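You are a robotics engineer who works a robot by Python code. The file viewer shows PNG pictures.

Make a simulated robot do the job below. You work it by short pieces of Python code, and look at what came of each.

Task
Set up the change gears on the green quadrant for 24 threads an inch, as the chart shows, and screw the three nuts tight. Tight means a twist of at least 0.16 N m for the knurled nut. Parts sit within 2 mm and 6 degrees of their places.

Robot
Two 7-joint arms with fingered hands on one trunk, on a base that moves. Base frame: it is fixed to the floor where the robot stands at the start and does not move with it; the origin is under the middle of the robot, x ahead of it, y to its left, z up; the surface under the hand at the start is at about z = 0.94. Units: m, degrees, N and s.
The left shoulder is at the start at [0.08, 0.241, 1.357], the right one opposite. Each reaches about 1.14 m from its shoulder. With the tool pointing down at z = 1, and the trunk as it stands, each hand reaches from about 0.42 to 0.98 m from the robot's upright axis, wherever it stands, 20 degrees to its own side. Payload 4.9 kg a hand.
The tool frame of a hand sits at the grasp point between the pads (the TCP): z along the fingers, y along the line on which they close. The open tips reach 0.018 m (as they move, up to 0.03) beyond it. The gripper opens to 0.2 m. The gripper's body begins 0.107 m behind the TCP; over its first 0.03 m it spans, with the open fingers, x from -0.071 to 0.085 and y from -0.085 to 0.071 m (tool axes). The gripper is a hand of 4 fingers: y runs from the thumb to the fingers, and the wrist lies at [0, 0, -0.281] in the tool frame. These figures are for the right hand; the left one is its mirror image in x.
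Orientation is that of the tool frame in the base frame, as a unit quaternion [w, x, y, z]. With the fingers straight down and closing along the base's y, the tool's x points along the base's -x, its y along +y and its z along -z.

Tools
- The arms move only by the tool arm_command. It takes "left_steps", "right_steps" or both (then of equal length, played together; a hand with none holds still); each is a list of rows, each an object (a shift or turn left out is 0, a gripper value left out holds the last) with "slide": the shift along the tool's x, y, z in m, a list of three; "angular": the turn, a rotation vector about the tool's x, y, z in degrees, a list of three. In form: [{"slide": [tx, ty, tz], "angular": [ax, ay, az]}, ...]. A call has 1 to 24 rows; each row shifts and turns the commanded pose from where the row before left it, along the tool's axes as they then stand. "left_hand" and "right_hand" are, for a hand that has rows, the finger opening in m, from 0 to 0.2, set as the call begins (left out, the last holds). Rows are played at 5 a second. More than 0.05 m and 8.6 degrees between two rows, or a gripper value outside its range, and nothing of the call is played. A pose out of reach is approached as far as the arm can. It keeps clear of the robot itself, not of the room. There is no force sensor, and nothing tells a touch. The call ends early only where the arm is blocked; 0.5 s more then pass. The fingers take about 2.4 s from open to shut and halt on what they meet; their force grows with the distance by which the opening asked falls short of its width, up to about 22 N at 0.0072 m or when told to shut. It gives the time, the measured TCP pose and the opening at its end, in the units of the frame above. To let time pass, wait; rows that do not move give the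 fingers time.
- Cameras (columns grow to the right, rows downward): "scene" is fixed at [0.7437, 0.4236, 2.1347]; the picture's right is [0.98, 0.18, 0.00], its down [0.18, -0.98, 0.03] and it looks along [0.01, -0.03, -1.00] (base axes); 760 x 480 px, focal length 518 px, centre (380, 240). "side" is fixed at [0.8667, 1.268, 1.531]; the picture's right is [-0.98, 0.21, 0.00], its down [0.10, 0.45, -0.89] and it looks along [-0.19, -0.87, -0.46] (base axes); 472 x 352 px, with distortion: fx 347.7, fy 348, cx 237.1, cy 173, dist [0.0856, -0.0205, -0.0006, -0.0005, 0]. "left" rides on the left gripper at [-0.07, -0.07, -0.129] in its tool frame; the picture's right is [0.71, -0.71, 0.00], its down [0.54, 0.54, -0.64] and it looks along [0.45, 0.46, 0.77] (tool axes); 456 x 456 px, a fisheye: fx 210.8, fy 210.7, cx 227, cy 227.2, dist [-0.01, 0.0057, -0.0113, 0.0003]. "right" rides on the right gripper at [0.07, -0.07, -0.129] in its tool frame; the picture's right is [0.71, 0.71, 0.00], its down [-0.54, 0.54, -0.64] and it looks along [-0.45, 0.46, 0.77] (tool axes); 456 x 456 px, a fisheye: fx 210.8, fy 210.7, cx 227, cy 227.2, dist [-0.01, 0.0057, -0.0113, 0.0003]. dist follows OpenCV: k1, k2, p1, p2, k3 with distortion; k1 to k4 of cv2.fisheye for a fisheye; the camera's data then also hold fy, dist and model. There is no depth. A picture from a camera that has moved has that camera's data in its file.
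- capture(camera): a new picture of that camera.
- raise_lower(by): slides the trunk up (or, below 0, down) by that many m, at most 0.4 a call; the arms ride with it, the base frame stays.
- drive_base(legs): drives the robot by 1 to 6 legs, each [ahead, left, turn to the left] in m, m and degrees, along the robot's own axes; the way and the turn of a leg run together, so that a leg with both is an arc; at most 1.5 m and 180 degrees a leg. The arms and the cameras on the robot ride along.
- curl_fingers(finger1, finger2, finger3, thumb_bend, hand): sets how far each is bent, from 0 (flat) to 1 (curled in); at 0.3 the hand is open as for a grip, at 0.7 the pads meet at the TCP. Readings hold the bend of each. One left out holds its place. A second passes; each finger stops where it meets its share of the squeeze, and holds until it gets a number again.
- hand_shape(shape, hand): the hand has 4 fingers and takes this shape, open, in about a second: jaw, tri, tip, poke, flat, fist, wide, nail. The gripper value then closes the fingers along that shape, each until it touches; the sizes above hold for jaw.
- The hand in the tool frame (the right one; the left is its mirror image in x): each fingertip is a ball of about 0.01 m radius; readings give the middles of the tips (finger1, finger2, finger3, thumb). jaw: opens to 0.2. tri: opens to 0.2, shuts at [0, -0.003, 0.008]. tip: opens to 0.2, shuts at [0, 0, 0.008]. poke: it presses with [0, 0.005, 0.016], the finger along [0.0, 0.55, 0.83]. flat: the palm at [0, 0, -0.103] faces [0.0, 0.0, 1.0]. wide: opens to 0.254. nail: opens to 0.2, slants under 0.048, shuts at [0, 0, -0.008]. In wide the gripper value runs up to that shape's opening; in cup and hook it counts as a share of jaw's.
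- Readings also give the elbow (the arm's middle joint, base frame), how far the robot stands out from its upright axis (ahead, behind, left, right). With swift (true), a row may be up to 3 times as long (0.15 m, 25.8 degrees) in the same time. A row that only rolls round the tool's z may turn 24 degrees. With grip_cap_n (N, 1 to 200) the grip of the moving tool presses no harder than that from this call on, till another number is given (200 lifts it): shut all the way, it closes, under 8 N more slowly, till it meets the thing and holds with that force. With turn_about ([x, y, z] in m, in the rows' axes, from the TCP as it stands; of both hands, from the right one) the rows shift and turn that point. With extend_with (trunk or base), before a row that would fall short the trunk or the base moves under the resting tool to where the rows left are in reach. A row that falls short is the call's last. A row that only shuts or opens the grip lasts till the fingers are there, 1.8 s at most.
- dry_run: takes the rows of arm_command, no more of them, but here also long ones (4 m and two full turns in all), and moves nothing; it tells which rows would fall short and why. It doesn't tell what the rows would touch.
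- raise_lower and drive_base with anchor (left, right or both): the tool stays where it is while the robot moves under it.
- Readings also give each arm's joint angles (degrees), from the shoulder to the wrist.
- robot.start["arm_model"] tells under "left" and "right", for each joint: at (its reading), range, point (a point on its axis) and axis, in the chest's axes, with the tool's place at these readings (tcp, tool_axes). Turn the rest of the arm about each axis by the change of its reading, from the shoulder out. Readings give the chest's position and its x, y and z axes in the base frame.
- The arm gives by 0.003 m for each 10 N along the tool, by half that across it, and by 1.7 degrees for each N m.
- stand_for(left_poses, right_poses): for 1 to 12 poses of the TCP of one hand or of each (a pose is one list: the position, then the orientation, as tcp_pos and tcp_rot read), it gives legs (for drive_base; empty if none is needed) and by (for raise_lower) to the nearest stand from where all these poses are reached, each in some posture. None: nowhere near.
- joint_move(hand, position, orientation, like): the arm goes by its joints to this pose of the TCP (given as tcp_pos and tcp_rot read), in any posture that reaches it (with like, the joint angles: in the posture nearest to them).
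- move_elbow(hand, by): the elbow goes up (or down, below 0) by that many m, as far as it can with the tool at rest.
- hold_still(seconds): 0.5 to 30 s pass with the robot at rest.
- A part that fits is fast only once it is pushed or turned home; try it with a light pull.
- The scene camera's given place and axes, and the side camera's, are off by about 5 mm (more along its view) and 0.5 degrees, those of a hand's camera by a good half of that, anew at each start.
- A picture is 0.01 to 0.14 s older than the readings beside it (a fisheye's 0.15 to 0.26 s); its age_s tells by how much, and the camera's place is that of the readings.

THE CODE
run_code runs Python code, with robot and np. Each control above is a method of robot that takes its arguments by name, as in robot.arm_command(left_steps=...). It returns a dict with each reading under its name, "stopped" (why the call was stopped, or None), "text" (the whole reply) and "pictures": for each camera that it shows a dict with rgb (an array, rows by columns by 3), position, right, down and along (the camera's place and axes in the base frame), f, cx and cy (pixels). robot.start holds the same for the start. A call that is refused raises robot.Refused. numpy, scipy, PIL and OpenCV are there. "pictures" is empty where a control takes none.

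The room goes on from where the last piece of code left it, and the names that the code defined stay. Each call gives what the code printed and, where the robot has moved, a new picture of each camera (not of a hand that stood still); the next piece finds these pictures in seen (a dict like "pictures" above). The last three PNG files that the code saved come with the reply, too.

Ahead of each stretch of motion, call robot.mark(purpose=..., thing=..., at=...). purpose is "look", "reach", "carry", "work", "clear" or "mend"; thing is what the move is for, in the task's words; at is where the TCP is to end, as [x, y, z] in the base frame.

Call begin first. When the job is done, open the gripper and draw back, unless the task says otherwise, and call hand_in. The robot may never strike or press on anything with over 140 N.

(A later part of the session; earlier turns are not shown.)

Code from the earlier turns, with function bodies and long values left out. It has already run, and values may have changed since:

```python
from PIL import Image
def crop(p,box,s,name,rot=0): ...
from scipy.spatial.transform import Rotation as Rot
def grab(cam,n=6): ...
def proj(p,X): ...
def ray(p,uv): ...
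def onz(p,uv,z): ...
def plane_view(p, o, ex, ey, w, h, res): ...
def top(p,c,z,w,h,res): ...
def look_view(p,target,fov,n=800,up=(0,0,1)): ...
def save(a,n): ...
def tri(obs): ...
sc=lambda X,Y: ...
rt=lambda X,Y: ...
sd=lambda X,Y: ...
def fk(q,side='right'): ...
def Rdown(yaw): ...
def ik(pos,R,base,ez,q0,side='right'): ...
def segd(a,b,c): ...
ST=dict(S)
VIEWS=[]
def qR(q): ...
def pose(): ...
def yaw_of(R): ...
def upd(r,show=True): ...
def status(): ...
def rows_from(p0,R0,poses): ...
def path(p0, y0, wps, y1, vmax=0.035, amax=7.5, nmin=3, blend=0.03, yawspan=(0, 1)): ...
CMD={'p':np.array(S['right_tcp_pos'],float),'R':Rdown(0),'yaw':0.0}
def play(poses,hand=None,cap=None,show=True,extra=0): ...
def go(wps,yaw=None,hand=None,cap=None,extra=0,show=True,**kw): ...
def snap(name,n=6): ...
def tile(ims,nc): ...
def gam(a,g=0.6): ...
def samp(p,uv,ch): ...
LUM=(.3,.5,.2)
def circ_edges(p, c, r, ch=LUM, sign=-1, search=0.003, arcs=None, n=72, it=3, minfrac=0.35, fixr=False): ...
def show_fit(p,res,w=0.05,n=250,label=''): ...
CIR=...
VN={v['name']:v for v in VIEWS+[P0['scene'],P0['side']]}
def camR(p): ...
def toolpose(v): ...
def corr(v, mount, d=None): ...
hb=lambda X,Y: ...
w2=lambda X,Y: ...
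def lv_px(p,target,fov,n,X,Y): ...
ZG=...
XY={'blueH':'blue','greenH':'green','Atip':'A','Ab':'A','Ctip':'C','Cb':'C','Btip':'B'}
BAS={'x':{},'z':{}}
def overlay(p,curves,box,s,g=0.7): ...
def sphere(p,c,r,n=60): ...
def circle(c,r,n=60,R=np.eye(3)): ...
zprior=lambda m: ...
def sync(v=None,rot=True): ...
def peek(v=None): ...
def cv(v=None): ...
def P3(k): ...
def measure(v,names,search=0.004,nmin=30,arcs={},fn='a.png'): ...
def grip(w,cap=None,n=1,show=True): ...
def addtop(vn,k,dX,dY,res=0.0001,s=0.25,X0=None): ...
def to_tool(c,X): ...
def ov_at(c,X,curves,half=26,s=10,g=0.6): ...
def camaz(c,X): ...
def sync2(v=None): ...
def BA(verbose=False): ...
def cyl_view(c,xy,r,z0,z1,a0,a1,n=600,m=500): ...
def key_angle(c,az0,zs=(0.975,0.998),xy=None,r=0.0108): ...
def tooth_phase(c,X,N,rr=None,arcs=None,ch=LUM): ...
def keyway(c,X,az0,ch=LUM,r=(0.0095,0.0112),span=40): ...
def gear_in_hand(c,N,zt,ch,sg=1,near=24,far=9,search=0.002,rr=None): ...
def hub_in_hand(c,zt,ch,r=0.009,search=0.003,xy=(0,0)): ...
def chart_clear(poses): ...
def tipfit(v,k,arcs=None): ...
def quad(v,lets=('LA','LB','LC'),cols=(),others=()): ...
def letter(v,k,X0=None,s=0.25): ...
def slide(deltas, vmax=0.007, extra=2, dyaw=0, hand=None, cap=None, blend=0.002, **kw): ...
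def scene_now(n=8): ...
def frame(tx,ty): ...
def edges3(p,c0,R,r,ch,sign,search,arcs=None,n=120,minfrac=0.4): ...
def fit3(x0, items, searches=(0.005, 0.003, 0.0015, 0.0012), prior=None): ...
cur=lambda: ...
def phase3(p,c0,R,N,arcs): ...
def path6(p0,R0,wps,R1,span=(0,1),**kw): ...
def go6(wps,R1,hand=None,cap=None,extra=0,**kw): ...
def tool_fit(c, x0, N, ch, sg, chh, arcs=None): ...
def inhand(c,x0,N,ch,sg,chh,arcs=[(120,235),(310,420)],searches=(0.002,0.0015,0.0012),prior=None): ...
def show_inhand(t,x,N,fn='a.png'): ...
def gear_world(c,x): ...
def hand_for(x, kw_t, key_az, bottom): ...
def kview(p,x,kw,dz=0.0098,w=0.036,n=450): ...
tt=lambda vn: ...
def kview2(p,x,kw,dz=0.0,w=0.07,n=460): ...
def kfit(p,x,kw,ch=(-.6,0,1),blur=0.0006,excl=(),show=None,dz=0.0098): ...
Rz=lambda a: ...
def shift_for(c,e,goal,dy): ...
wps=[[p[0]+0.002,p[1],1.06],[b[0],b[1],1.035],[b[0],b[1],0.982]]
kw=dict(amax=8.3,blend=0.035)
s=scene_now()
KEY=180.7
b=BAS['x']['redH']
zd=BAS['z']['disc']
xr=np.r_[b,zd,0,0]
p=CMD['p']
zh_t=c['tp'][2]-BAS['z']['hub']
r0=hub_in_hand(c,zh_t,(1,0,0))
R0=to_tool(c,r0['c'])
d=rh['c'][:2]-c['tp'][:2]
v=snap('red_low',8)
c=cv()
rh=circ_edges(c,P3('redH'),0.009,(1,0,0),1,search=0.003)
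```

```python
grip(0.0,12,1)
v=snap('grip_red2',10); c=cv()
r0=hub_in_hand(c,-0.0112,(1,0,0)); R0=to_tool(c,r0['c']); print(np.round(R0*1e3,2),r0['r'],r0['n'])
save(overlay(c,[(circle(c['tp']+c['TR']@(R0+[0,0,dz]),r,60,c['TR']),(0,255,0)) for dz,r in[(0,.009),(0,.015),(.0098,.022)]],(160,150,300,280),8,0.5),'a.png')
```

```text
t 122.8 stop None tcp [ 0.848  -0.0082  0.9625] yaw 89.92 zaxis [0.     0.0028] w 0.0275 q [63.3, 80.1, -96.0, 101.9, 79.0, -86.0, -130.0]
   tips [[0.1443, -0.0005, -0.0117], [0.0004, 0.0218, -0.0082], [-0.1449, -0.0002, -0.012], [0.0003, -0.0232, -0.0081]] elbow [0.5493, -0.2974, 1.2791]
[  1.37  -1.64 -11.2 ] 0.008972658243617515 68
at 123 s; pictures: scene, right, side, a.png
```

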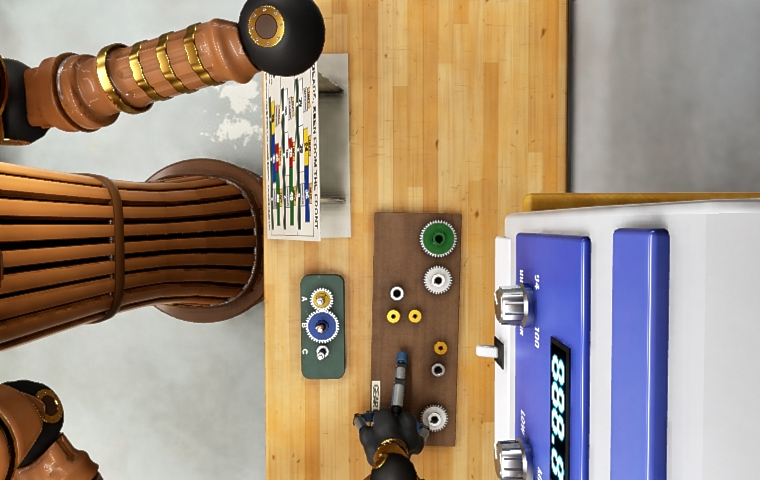

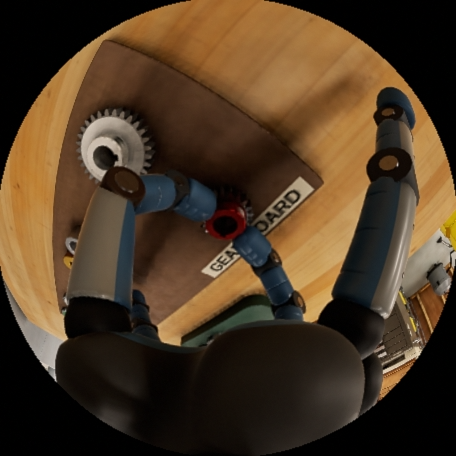

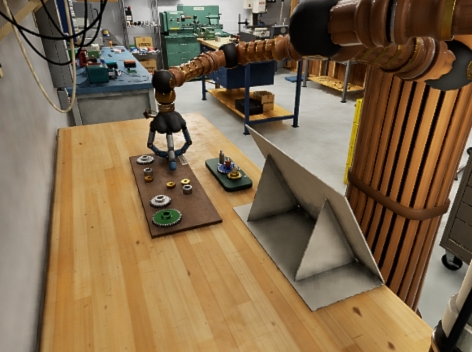

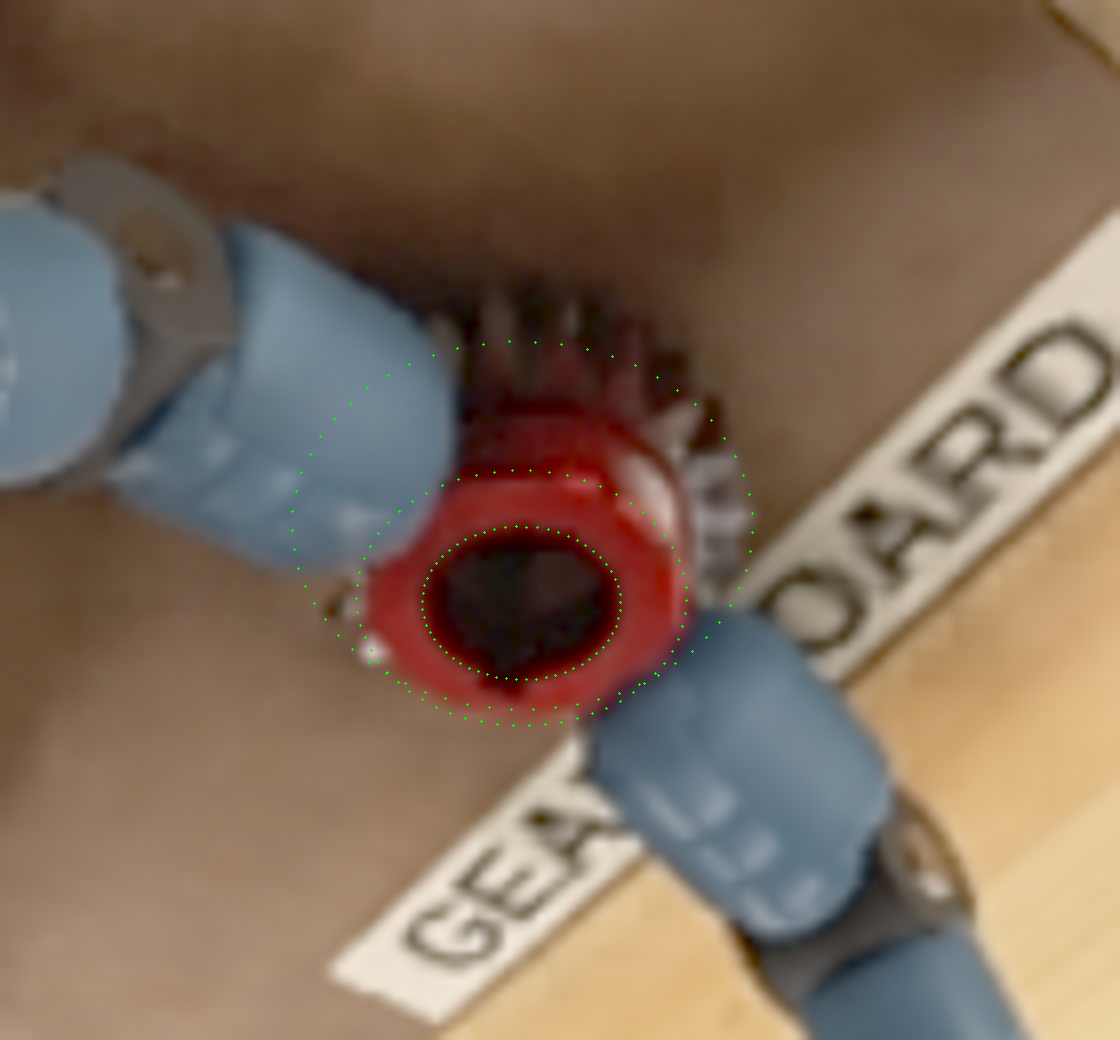

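```python
print(robot.mark(purpose='carry',thing='red 20-tooth gear onto stud B',at=[0.6586,0.1732,0.9955]))
p=CMD['p'].copy()
poses=[(p,CMD['R'])]*2+[(p+np.array([0,0,dz]),CMD['R']) for dz in (0.002,0.006,0.012,0.020,0.028,0.034,0.037)]
r=play(poses,hand=0.0,cap=200,extra=2)
v=snap('lift_red'); c=cv(v)
print(ST['right_fingertips'],ST['right_width'])
save(np.array(Image.fromarray(gam(c['rgb'],0.7)).crop((130,110,330,310)).resize((900,900),Image.BICUBIC)),'a.png')
```

```text
{'pictures': {}}
t 125.2 stop None tcp [ 0.848  -0.0078  0.9997] yaw 89.92 zaxis [0.     0.0028] w 0.026 q [63.5, 82.8, -93.6, 103.3, 82.1, -87.9, -129.4]
   tips [[0.1154, 0.0003, 0.0054], [0.0017, 0.0226, -0.0086], [-0.1241, 0.0002, 0.0035], [-0.0005, -0.0212, -0.0096]] elbow [0.5482, -0.3036, 1.3039]
   meas-cmd mm [-0.09 -0.77 -0.56] rot [ 0.01 -0.25  0.09]
[[0.1154, 0.0003, 0.0054], [0.0017, 0.0226, -0.0086], [-0.1241, 0.0002, 0.0035], [-0.0005, -0.0212, -0.0096]] 0.026
at 125 s; pictures: scene, right, side, a.png
```

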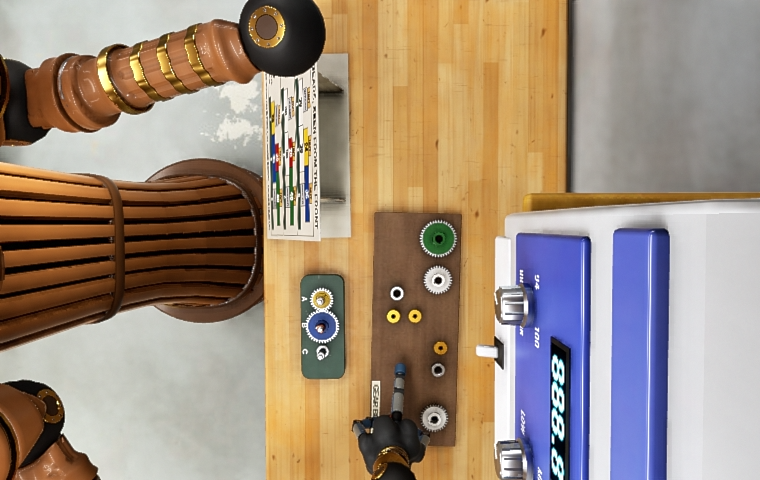

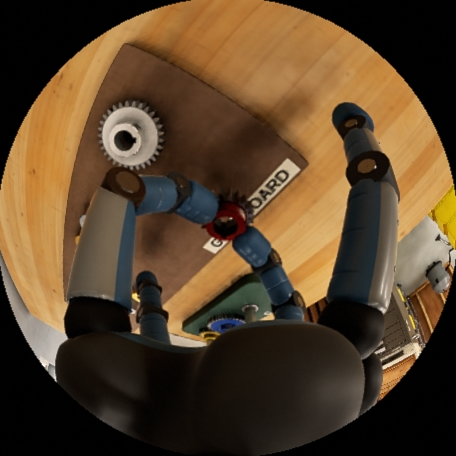

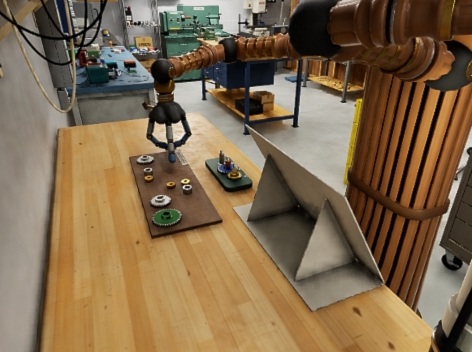

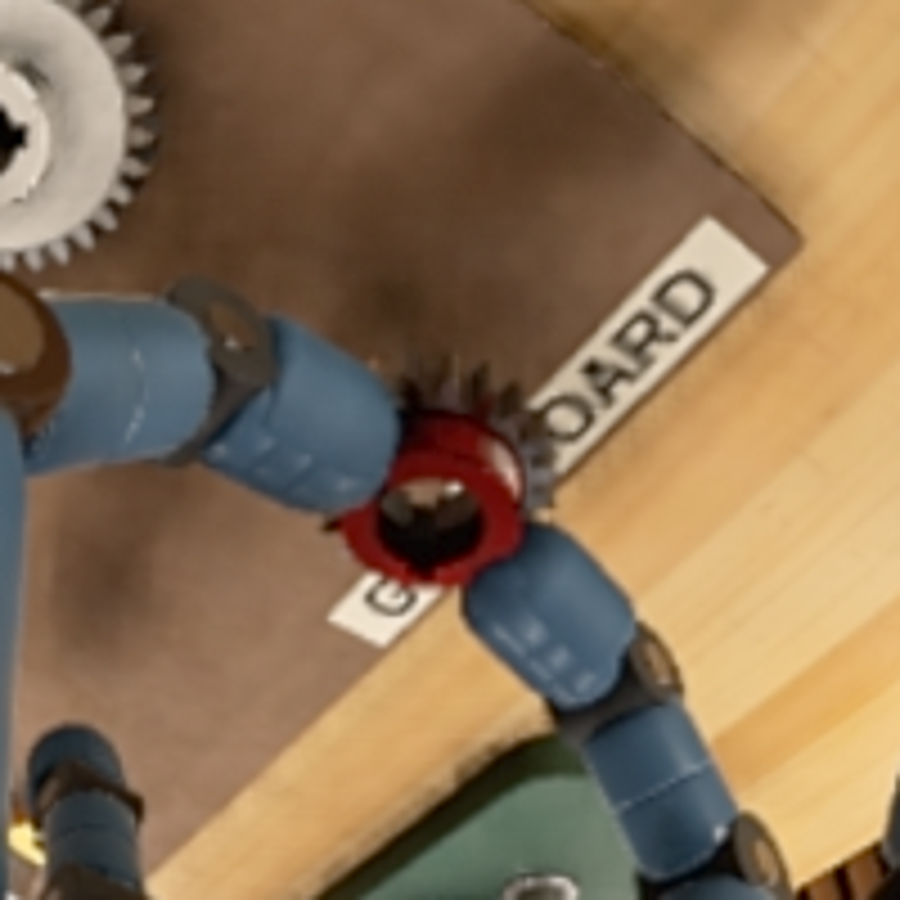

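```python
v0=[w for w in VIEWS if w['name']=='grip_red2'][0]; c0=cv(v0); c=cv(v)
def tf(c): return tool_fit(c,None,0,None,0,None)
t0=tf(c0); t1=tf(c)
# tool-up frame: F_ ; hub top at z=+0.0112
ims=[]
for t in (t0,t1):
    ims.append(gam(plane_view(t,np.array([0,0,0.0112]),np.array([1.,0,0]),np.array([0,1.,0]),0.06,0.06,0.0001),0.55))
print(ims[0].shape)
save(tile(ims,2),'a.png')
```

```text
(600, 600, 3)
at 125 s; pictures: a.png
```

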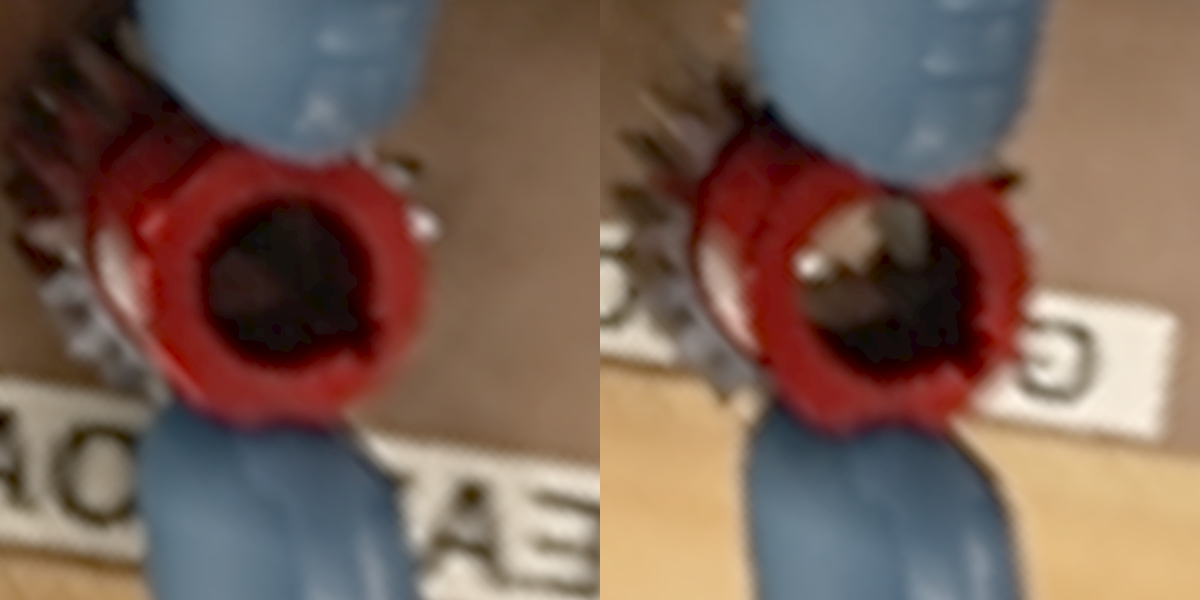

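```python
def gear_curves(x,N,kw=None):
    R=frame(*x[3:]); n=R[:,2]; o=x[:3]  # o: disc top centre
    cs=[(circle(o+n*0.0098,0.0091,50,R),(0,255,0)),(circle(o+n*0.0098,0.0148,60,R),(0,255,255)),(circle(o,0.015,60,R),(255,255,0)),(circle(o-n*0.0101,0.00915,50,R),(255,0,255))]
    if kw is not None:
        a=np.radians(kw+np.arange(N)*360/N); P=o+(np.stack([np.cos(a),np.sin(a),0*a],1)*(N*0.001+0.002))@R.T
        cs.append((P,(255,255,255))); cs.append((P-n*0.0101,(128,128,255)))
    return cs
x0=np.array([-0.00137,-0.00164,0.0112-0.0098,0,0])
kw0=123.8-89.9
ims=[overlay(t,gear_curves(x0,20,kw0),(200,180,264,244),10,0.55) for t in(t0,t1)]
save(tile(ims,2),'a.png')
ims=[overlay(t,[],(200,180,264,244),10,0.55) for t in(t0,t1)]
save(tile(ims,2),'b.png')
```

```text
at 125 s; pictures: a.png, b.png
```

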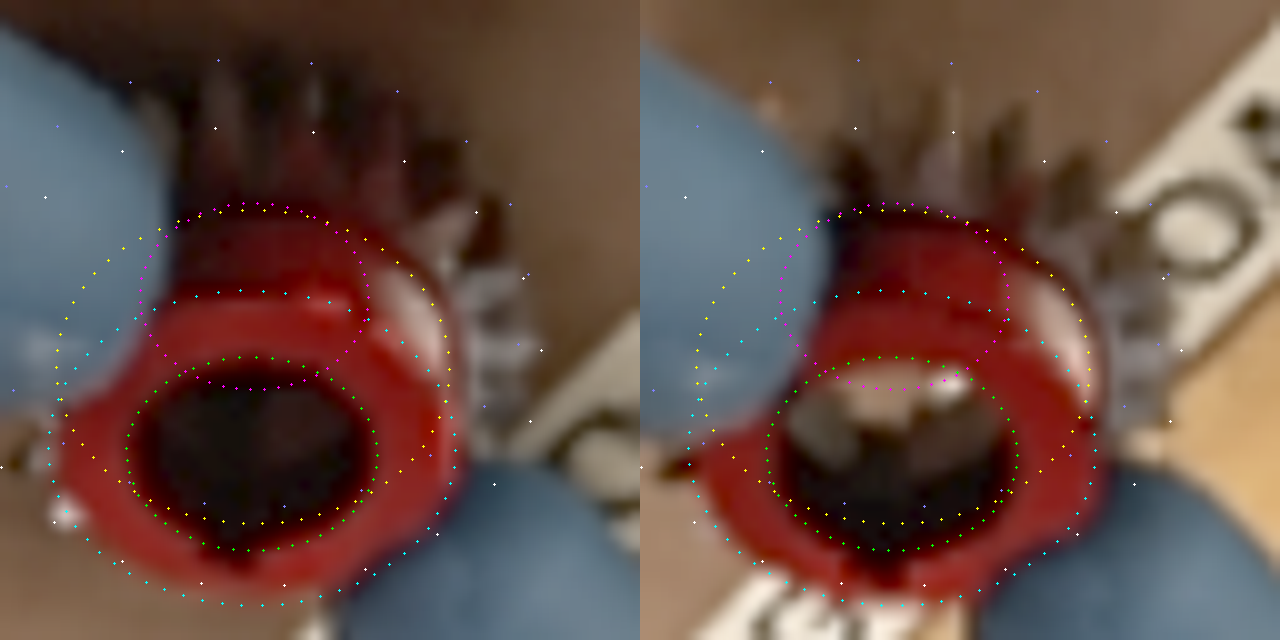

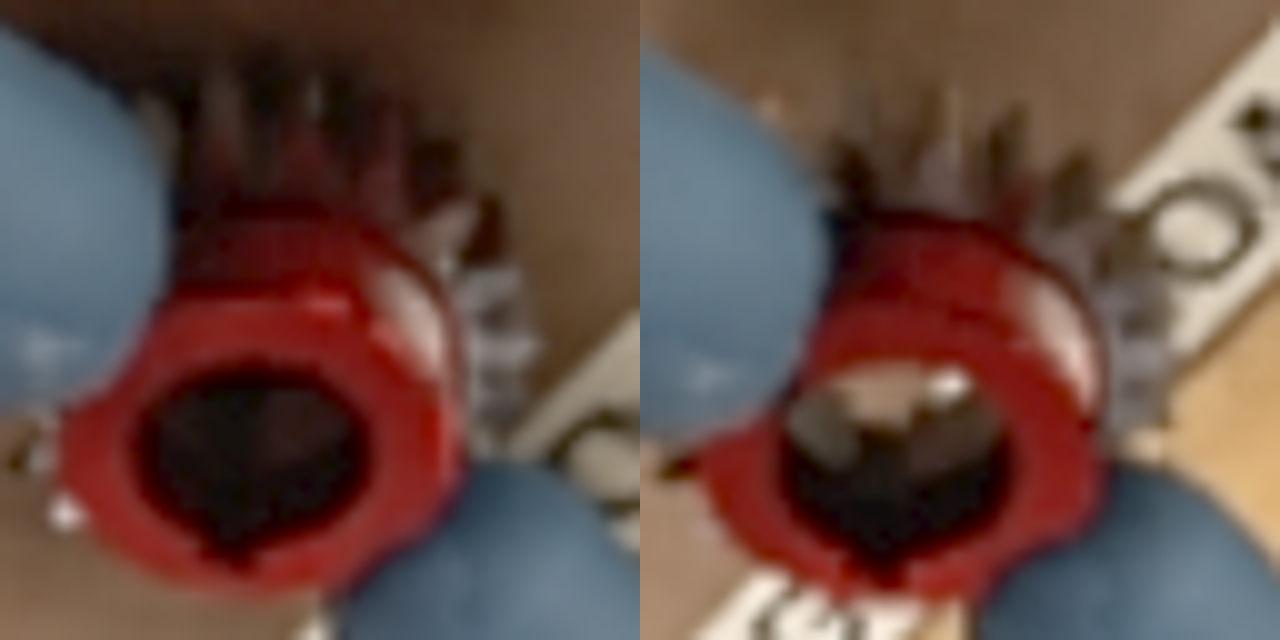

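```python
RG=(1,-0.7,-0.3)
res={}
for nm,t in (('before',t0),('after',t1)):
    # camera azimuth in this frame is 225
    x=fit3(x0,[(t,0.0098,0.0091,RG,1,None),(t,0.0098,0.0148,RG,-1,[(-55,65)]),(t,0,0.0152,RG,-1,[(125,235)])],(0.0015,0.0012,0.001),prior=lambda x:np.array([(x[2]-x0[2])*1e3/0.5]))
    res[nm]=x
def kw_pts(x,kw):
    R=frame(*x[3:])@Rot.from_euler('z',kw,degrees=True).as_matrix(); out=[]
    for dz in(0.0098,-0.0101):
        P=[[r,s*0.0024,dz] for r in np.linspace(0.009,0.0113,5) for s in(1,-1)]+[[0.0113,y,dz] for y in np.linspace(-.0024,.0024,7)]
        out.append((x[:3]+np.array(P)@R.T,(255,255,0)))
    return out
sh=[]
print(kfit(t0,res['before'],kw0,ch=RG,show=sh,excl=[(215,260)]),kfit(t1,res['after'],kw0,ch=RG,show=sh,excl=[(215,260)]))
ims=[overlay(t,gear_curves(res[n],20,kw0)+kw_pts(res[n],kw0),(200,180,264,244),10,0.55) for n,t in(('before',t0),('after',t1))]
save(tile(ims,2),'a.png'); save(tile(sh,2),'b.png')
```

```text
fit [ 1.11  0.81 -3.13] tilt [-0.81  0.17] inl 169 / 190 rms 0.17
fit [ 0.94  1.44 -2.03] tilt [2.34 0.26] inl 137 / 160 rms 0.21
[-0.05 -0.06  0.68  9.29] [0.25 0.04 2.56 9.28]
at 125 s; pictures: a.png, b.png
```

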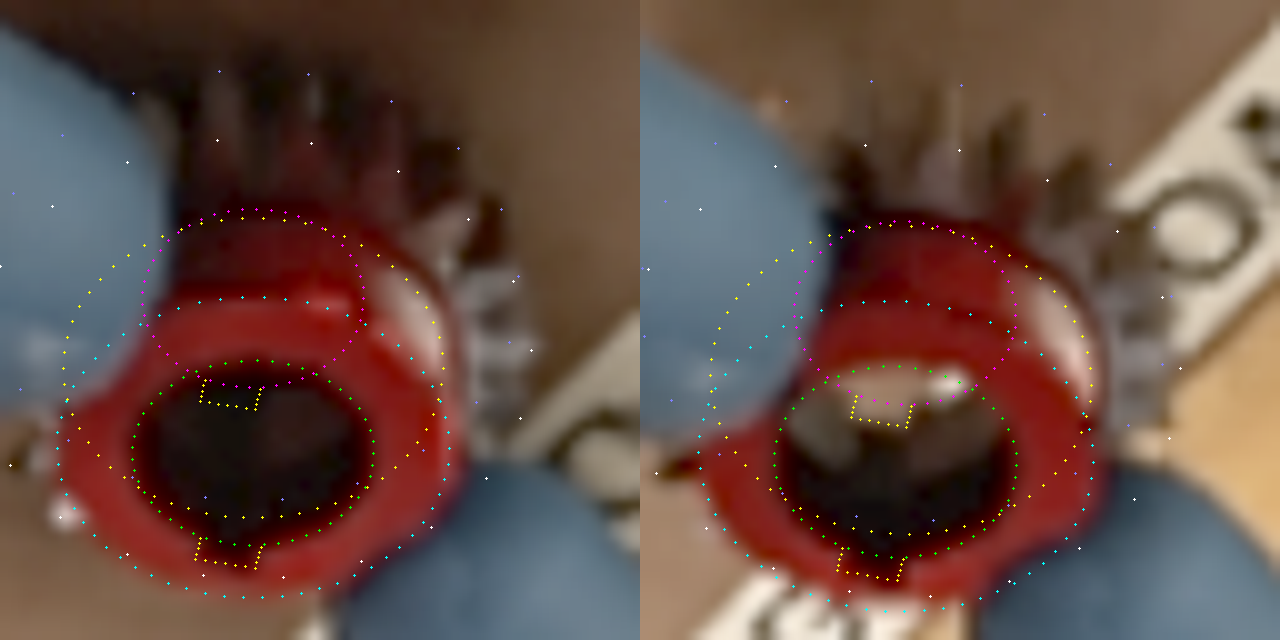

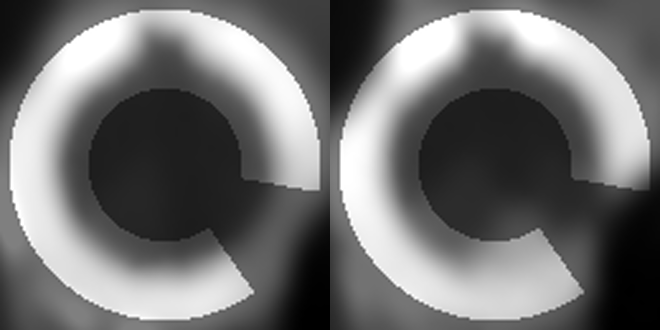

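```python
def radii(t,x,items):
    R=frame(*x[3:]); out=[]
    for dz,r,ch,sg,arcs in items:
        c0_=x[:3]+R[:,2]*dz; d=ray(t,edges3(t,c0_,R,r,ch,sg,0.0015,arcs)); tt=((c0_-t['position'])@R[:,2])/(d@R[:,2])
        rr=np.linalg.norm(t['position']+d*tt[:,None]-c0_,axis=1); out.append(np.median(rr)); print(round(np.median(rr)*1e3,2),round(rr.std()*1e3,2),len(rr))
    return out
its=[(0.0098,0.0091,RG,1,[(-100,15)]),(0.0098,0.0091,RG,1,[(55,170)]),(0.0098,0.0148,RG,-1,[(-55,60)]),(0,0.0152,RG,-1,[(135,225)])]
rr=radii(t0,x0,its)
pr=lambda x:np.array([(x[2]-x0[2])*1e3/0.05])
xa=fit3(x0,[(t0,dz,r,ch,sg,a) for (dz,_,ch,sg,a),r in zip(its,rr)],(0.0015,0.0012,0.001),prior=lambda x:np.repeat((x[2]-x0[2])*1e3*0.3,60))
for zz in (0,0.0005,0.001):
    xb=fit3(x0,[(t1,dz,r,ch,sg,a) for (dz,_,ch,sg,a),r in zip(its,rr)],(0.0015,0.0012,0.001),prior=lambda x:np.repeat((x[2]-x0[2]-zz)*1e3*0.5,200))
    if zz==0.0005: xr=xb
ims=[overlay(t,gear_curves(x_,20,kw0)+kw_pts(x_,kw0),(200,180,264,244),10,0.55) for x_,t in((xa,t0),(xr,t1))]
save(tile(ims,2),'a.png')
print(kfit(t0,xa,kw0,ch=RG,excl=[(140,260)]),kfit(t1,xr,kw0,ch=RG,excl=[(140,260)]))
```

```text
8.65 0.14 39
8.55 0.18 38
14.1 0.16 39
15.15 0.88 29
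fit [-1.46 -1.62  1.42] tilt [ 0.61 -0.41] inl 184 / 205 rms 0.07
fit [-0.93 -0.47  1.41] tilt [0.07 2.6 ] inl 320 / 336 rms 0.0
fit [-1.26 -0.84  1.9 ] tilt [-0.71  3.12] inl 323 / 336 rms 0.0
fit [-1.6  -1.23  2.4 ] tilt [-1.68  3.8 ] inl 324 / 336 rms 0.0
[-0.36 -0.11  0.66  9.02] [-0.53 -0.14  3.81  9.09]
at 125 s; pictures: a.png
```

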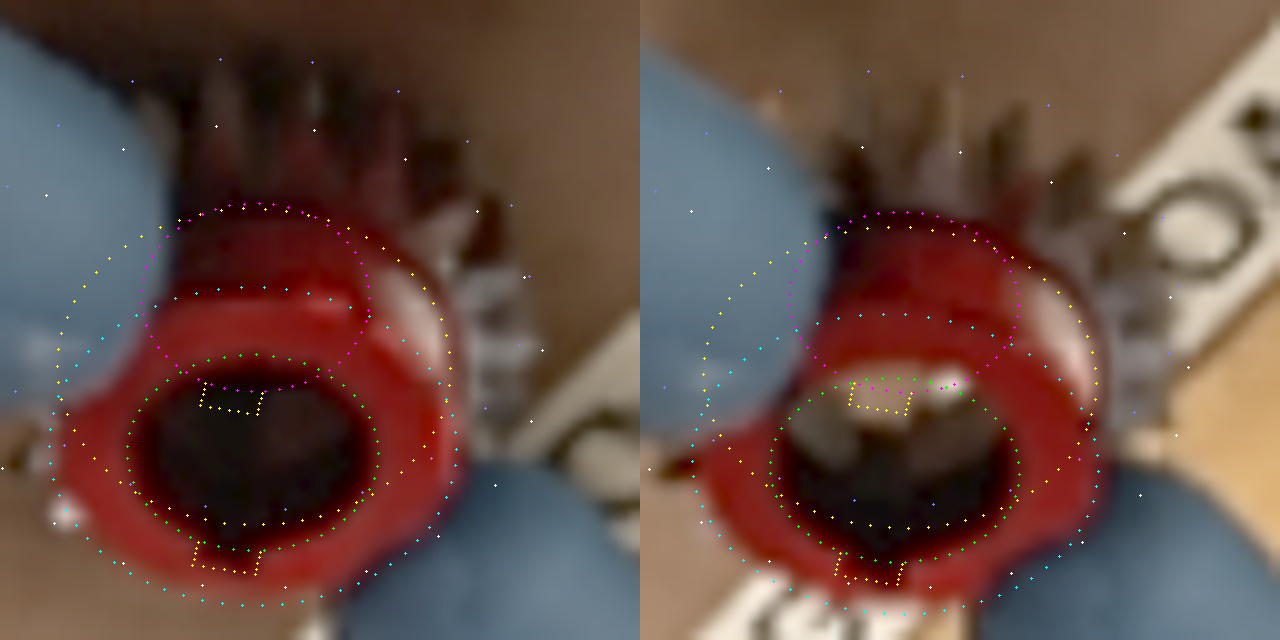

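```python
xr=np.array([-0.0011,-0.0011,0.0014,np.radians(0.8),np.radians(0.3)]); kwr=36.0
Bxy=BAS['x']['B'] if 'B' in BAS['x'] else None
print(BAS['x'].keys(), BAS['z'], XY, ZG)
pB,RB=hand_for(xr,kwr,KEY,[P3('Btip')[0],P3('Btip')[1],1.0095]); print(pB,yaw_of(RB),RB)
```

```text
dict_keys(['A', 'B', 'C', 'blue', 'bush', 'c1', 'c2', 'c3', 'c4', 'green', 'n1', 'n2', 'n3', 'redH', 'sp1', 'sp2', 'w1', 'w2', 'yellowH', 'LA', 'LB', 'LC']) {'col': 0.9662330696679192, 'tip': 1.0198959505050518, 'disc': 0.9638646193906825, 'hub': 0.9735925408923054, 'bush': 0.9957451298029595, 'brd': 0.9504250678567354, 'nut': 0.9669811321212094, 'sp': 0.9732381980493267, 'plate': 0.9637613210279128} {'blueH': 'blue', 'greenH': 'green', 'Atip': 'A', 'Ab': 'A', 'Ctip': 'C', 'Cb': 'C', 'Btip': 'B', 'yellow': 'yellowH', 'Bf': 'B', 'w2d': 'w2'} {'n1': 'nut', 'n2': 'nut', 'n3': 'nut', 'sp1': 'sp', 'sp2': 'sp', 'w1': 'hub', 'w2': 'hub', 'blueH': 'hub', 'greenH': 'hub', 'redH': 'hub', 'yellowH': 'hub', 'blue': 'disc', 'green': 'disc', 'Ab': 'col', 'Cb': 'col', 'Atip': 'tip', 'Btip': 'tip', 'Ctip': 'tip', 'c1': 'brd', 'c2': 'brd', 'c3': 'brd', 'c4': 'brd', 'LA': 'plate', 'LB': 'plate', 'LC': 'plate', 'yellow': 'disc', 'Bf': 'col', 'w2d': 'disc'}
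[0.656924   0.17300463 1.01819056] 144.70209438499958 [[ 0.81614753 -0.57783113  0.00379499]
 [-0.57781987 -0.81603691  0.01442055]
 [-0.00523579 -0.01396212 -0.99988882]]
at 125 s; pictures: none, as the robot has not moved
```

```python
p=CMD['p']
r=go6([[p[0]-0.008,p[1]+0.008,1.05],[pB[0],pB[1],1.053],pB+np.array([0,0,0.016])],RB,extra=0,vmax=0.028,amax=6,blend=0.025,span=(0.1,0.85))
r=go6([pB],RB,extra=2,vmax=0.008)
v=snap('red_aboveB'); c=cv(v); print(ST['right_width'])
save(np.array(Image.fromarray(gam(c['rgb'],0.7)).crop((130,110,330,310)).resize((900,900),Image.BICUBIC)),'a.png')
```

```text
t 129.1 stop None tcp [0.656  0.171  1.0316] yaw 145.09 zaxis [0.0098 0.0179] w 0.0258 q [53.8, 84.3, -94.1, 132.3, 82.3, -89.7, -145.8]
   tips [[0.1154, 0.0003, 0.0054], [0.0003, 0.0217, -0.0094], [-0.1241, 0.0002, 0.0035], [-0.0005, -0.0212, -0.0096]] elbow [0.6024, -0.2515, 1.316]
   meas-cmd mm [-0.92 -2.   -2.59] rot [ 0.2  -0.35  0.38]
t 130.4 stop None tcp [0.657  0.1709 1.0155] yaw 145.09 zaxis [0.0098 0.0179] w 0.0258 q [53.7, 83.9, -96.2, 131.9, 80.7, -88.4, -146.0]
   tips [[0.1154, 0.0003, 0.0054], [0.0003, 0.0217, -0.0094], [-0.1241, 0.0002, 0.0035], [-0.0005, -0.0212, -0.0096]] elbow [0.6026, -0.2446, 1.3069]
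   meas-cmd mm [ 0.08 -2.1  -2.69] rot [ 0.2  -0.35  0.38]
0.0258
at 130 s; pictures: scene, right, side, a.png
```

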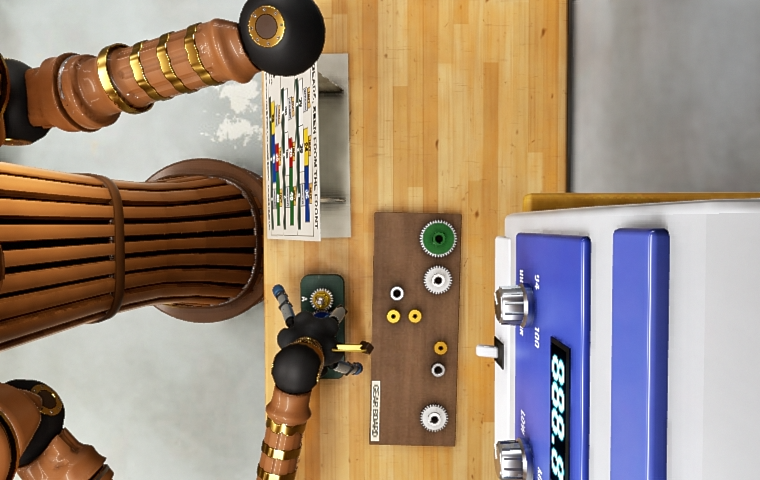

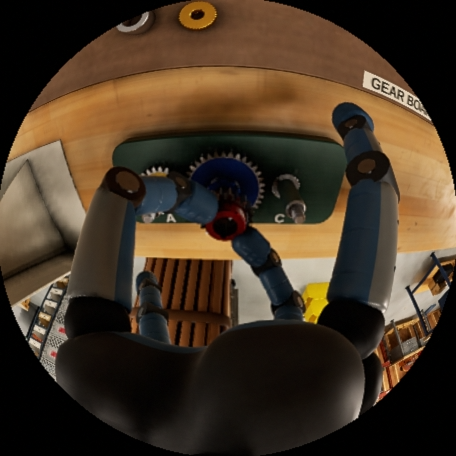

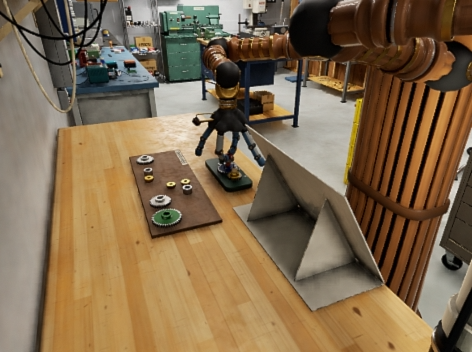

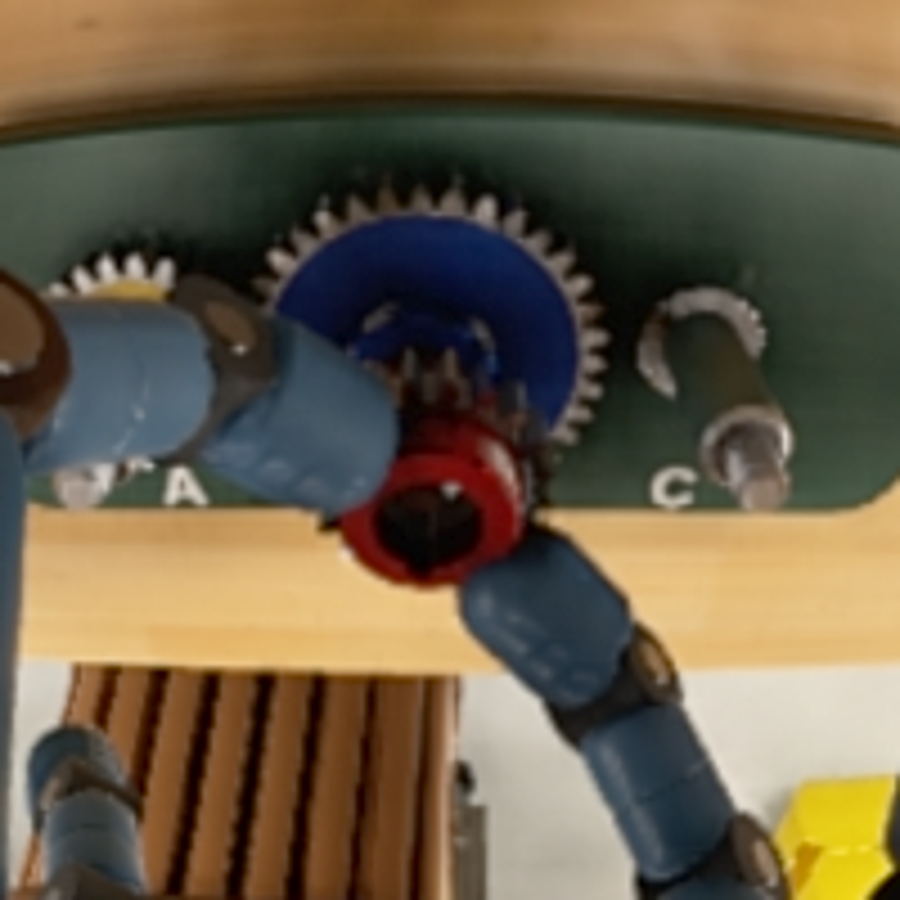

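```python
c=quad(v,('LA','LC'),cols=('Cb',),others=('n1',))
c=cv(v); print('tp',c['tp'],yaw_of(c['TR']), c['TR'][:,2])
t2=tf(c)
Bc=P3('Btip')[:2]; Cc=P3('Ctip')[:2]; Ac=P3('Atip')[:2]
cur=[(circle(np.r_[Bc,0.9766],0.0324,90),(255,255,0)),(circle(np.r_[Bc,0.9865],0.015,50),(255,255,0)),(circle(np.r_[Cc,1.007],0.009,40),(255,0,0)),(circle(np.r_[Cc,1.0199],0.005,30),(255,0,0)),(circle(np.r_[Ac,1.0199],0.005,30),(255,0,0)),(circle(np.r_[Cc,0.9662],0.014,50),(255,0,0)),(circle(np.r_[Bc,1.0199],0.005,30),(0,255,0))]
save(overlay(c,cur,(135,140,315,250),7,0.6),'a.png')
ims=[overlay(t,gear_curves(xr,20,kwr)+kw_pts(xr,kwr),(200,180,264,244),10,0.5) for t in(t1,t2)]
save(tile(ims,2),'b.png')
print(kfit(t2,xr,kwr,ch=RG,excl=[(150,230)]))
e,Rg=gear_world(c,xr); print('disc top',e,'bottom',e-Rg[:,2]*0.0101,'off',(e-Rg[:,2]*0.0101)[:2]-Bc,'axis',Rg[:,2],'key az',np.degrees(np.arctan2(*(Rg@np.array([np.cos(np.radians(kwr)),np.sin(np.radians(kwr)),0]))[[1,0]]))%360)
```

```text
Cb d [-0.4 -0.2] r 14.2 37 0.26 True
n1 d [-0.3 -0.1] r 14.6 72 0.17 True
mount mm [ 1.26  0.16 -0.1 ] deg [-0.15 -0.03 -0.41] sd [0.3  0.32 0.5 ] [0.05 0.05 0.08] rms 0.48
  red_open [ 1.06 -1.04 -0.42] [-0.    0.01 -0.02]
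  red_low [-0.79  0.61  0.26] [-0.   -0.01  0.01]
  red_aboveB [ 0.23 -0.28  0.09] [ 0.03 -0.02  0.11]
tp [0.65654941 0.17056143 1.01619893] 145.0538245134807 [ 0.00781989  0.01684042 -0.99982761]
[0.7  0.2  1.78 8.84]
disc top [0.65807015 0.17080924 1.01761524] bottom [0.6581117  0.17083345 1.00751535] off [-0.00035823 -0.00246092] axis [-0.00411379 -0.00239724  0.99998866] key az 181.05040472628218
at 130 s; pictures: a.png, b.png
```

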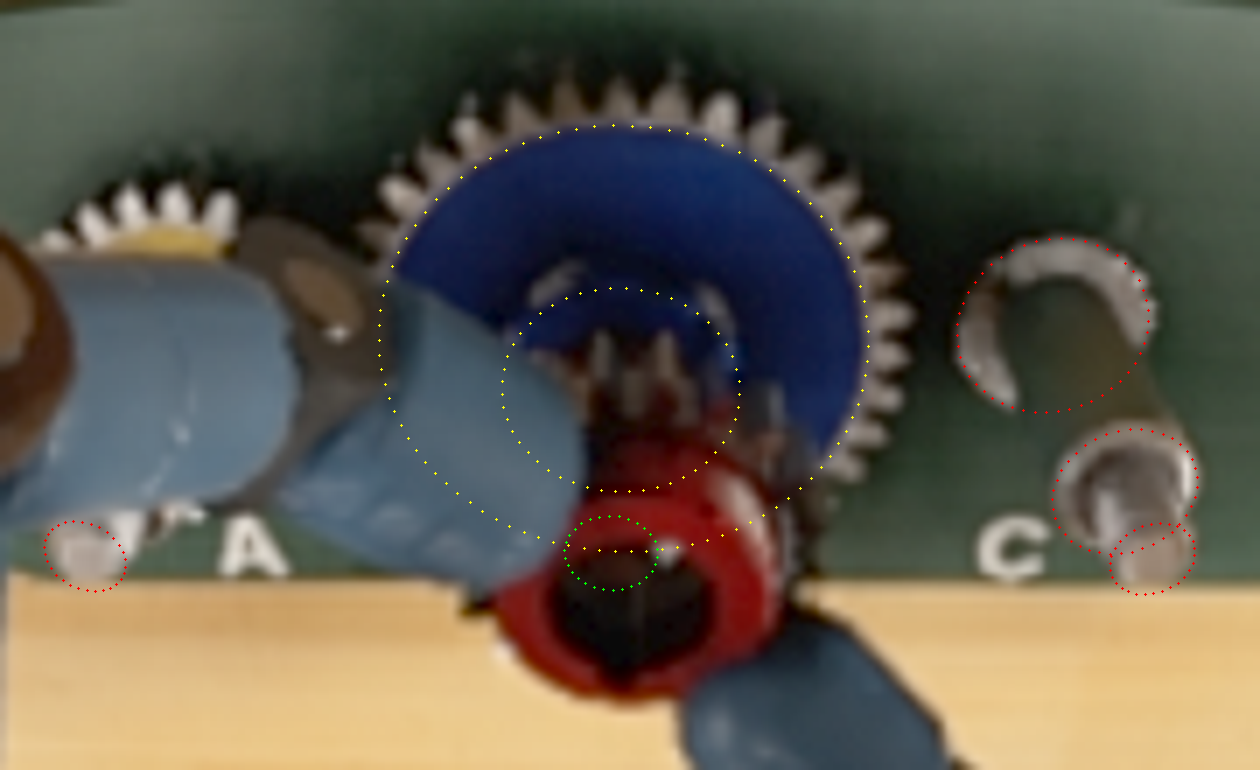

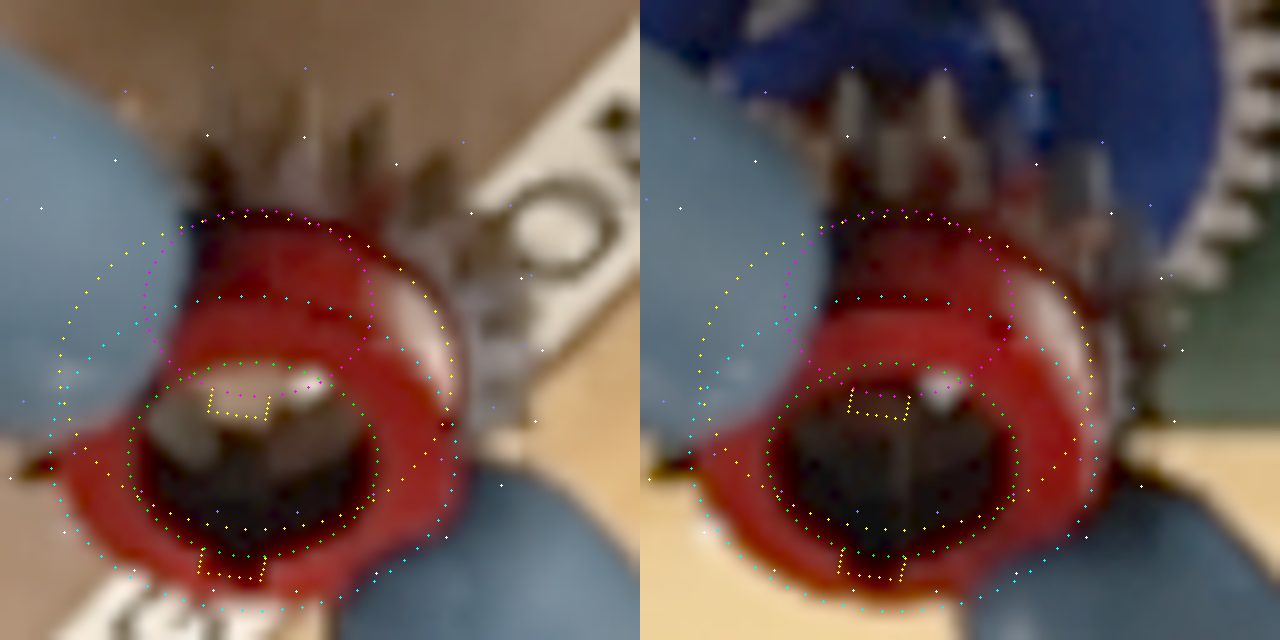

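```python
print(tooth_phase(c,np.r_[Bc,0.9766],36,arcs=[(-80,50)]))
res=circ_edges(c,np.r_[Bc,0.9766],0.0324,(1,0,-1),1,search=0.002,arcs=[(-95,60)]); print(res['c'][:2]-Bc,res['r'],res['n'],res['rms'])
res=circ_edges(c,np.r_[Bc,0.9766],0.0326,(1,0,-1),1,search=0.002,arcs=[(-95,60)],fixr=True); print(res['c'][:2]-Bc,res['r'],res['n'],res['rms'])
print(tooth_phase(c,res['c'],36,arcs=[(-80,50)]))
print(CMD, Bc)
```

```text
(1.01, 15.6)
[0.00038358 0.00021906] 0.03212034902604529 32 0.10573401013713483
[-0.00019822  0.00039972] 0.0326 32 0.1869850684518151
(0.62, 15.1)
{'p': array([0.656924  , 0.17300463, 1.01819056]), 'R': array([[ 0.81614753, -0.57783113,  0.00379499],
       [-0.57781987, -0.81603691,  0.01442055],
       [-0.00523579, -0.01396212, -0.99988882]]), 'yaw': np.float64(144.70209438499958)} [0.65846993 0.17329438]
at 130 s; pictures: none, as the robot has not moved
```

```python
r=slide([[0.0005,0.0027,0.0004],[0.0005,0.0027,-0.0068]],vmax=0.003,extra=2,dyaw=-0.3,blend=0.0006)
v=snap('red_onkey'); c=quad(v,('LA','LC'),cols=('Cb',),others=('n1',)); t3=tf(c)
ims=[overlay(t,gear_curves(xr,20,kwr)+kw_pts(xr,kwr),(200,180,264,244),10,0.5) for t in(t2,t3)]
save(tile(ims,2),'b.png')
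e,Rg=gear_world(c,xr); print('bottom',e-Rg[:,2]*0.0101,'off',(e-Rg[:,2]*0.0101)[:2]-Bc,'axis',Rg[:,2],ST['right_width'])
```

```text
t 132.1 stop None tcp [0.6562 0.1731 1.0142] yaw 144.62 zaxis [0.0111 0.0216] w 0.0271 q [53.5, 83.6, -96.4, 131.9, 80.1, -88.3, -145.3]
   tips [[0.1154, 0.0003, 0.0054], [0.0003, 0.0217, -0.0094], [-0.1241, 0.0002, 0.0035], [-0.0003, -0.0212, -0.0099]] elbow [0.6022, -0.2452, 1.3067]
   meas-cmd mm [-1.22 -2.6   2.81] rot [ 0.41 -0.42  0.21]
Cb d [-0.5 -1.5] r 14.1 34 0.29 True
n1 d [-0.  -0.7] r 14.6 71 0.19 True
mount mm [ 1.24  0.11 -0.09] deg [-0.15 -0.03 -0.42] sd [0.29 0.32 0.51] [0.05 0.05 0.08] rms 0.48
  red_low [-0.79  0.6   0.25] [-0.   -0.01  0.01]
  red_aboveB [ 0.2  -0.34  0.12] [ 0.03 -0.01  0.1 ]
  red_onkey [ 0.24  0.6  -0.75] [ 0.02 -0.01  0.05]
bottom [0.65805185 0.1734022  1.00559346] off [-0.00041808  0.00010783] axis [-0.00868953 -0.0048086   0.99995068] 0.0271
at 132 s; pictures: scene, side, b.png
```

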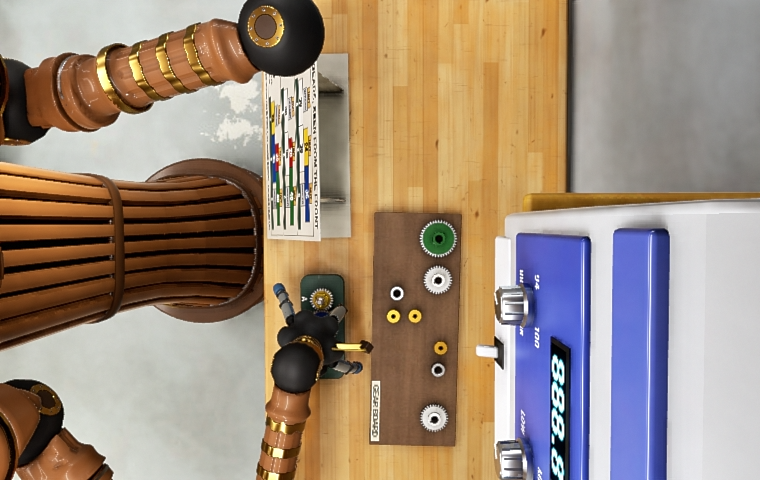

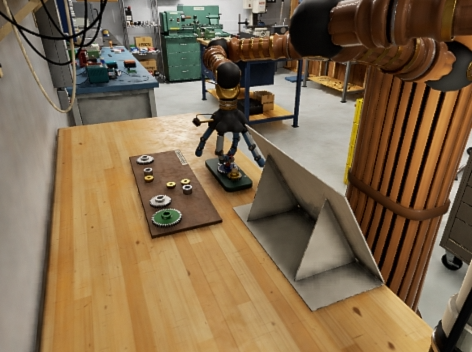

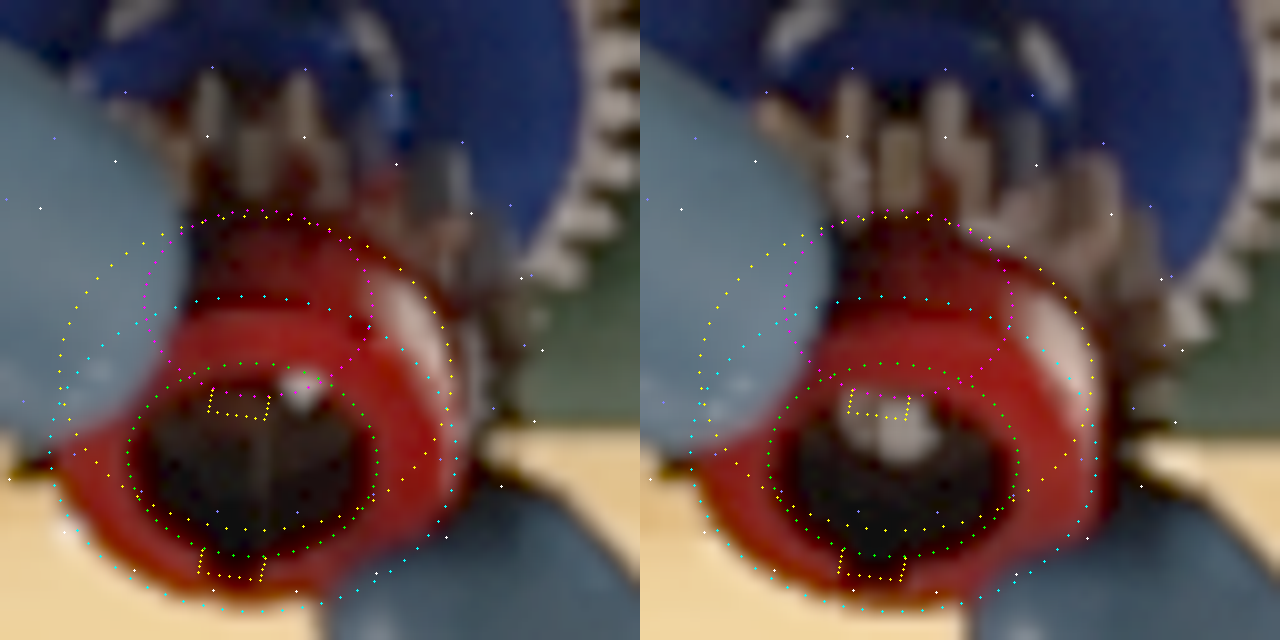

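```python
c=cv(v)
def key_pts(az,z):
    R=Rz(az); P=[[r,s*0.002,0] for r in np.linspace(0.009,0.011,5) for s in(1,-1)]+[[0.011,y,0] for y in np.linspace(-.002,.002,7)]
    return np.r_[Bc,z]+np.array(P)@R.T
cur=[(circle(np.r_[Bc,1.0199],0.005,40),(0,255,0)),(circle(np.r_[Bc,1.0199],0.004,40),(0,255,0)),(circle(np.r_[Bc,1.0063+0.02],0.00915,60),(255,255,0)),(circle(np.r_[Bc,1.0063+0.02],0.015,80),(255,255,0)),(circle(np.r_[Bc,1.0063+0.01],0.015,80),(0,255,255)),(key_pts(KEY,1.0263),(255,255,255))]
a=np.radians(KEY+np.arange(20)*18); P=np.stack([np.cos(a),np.sin(a),0*a],1)*0.022
cur+=[(P+np.r_[Bc,1.0063],(128,128,255)),(P+np.r_[Bc,1.0163],(255,255,255))]
save(overlay(c,cur,(200,180,264,244),16,0.5),'a.png')
cur=[(circle(np.r_[Bc,0.9766],0.0324,90),(255,255,0)),(circle(np.r_[Bc,0.9865],0.015,50),(255,255,0)),(circle(np.r_[Cc,1.007],0.009,40),(255,0,0)),(circle(np.r_[Cc,1.0199],0.005,30),(255,0,0)),(circle(np.r_[Ac,1.0199],0.005,30),(255,0,0)),(circle(np.r_[Cc,0.9662],0.014,50),(255,0,0)),(circle(np.r_[Bc,1.0199],0.005,30),(0,255,0))]
save(overlay(c,cur,(135,140,315,250),7,0.6),'b.png')
print(tooth_phase(c,np.r_[Bc,0.9766],36,arcs=[(-80,50)]))
print(kfit(t3,xr+np.array([0,0,0.0007,0,0]),kwr,ch=RG,excl=[(150,230)]))
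```

```text
(1.1, 16.4)
[ 1.11  0.37 -0.42  8.67]
at 132 s; pictures: a.png, b.png
```

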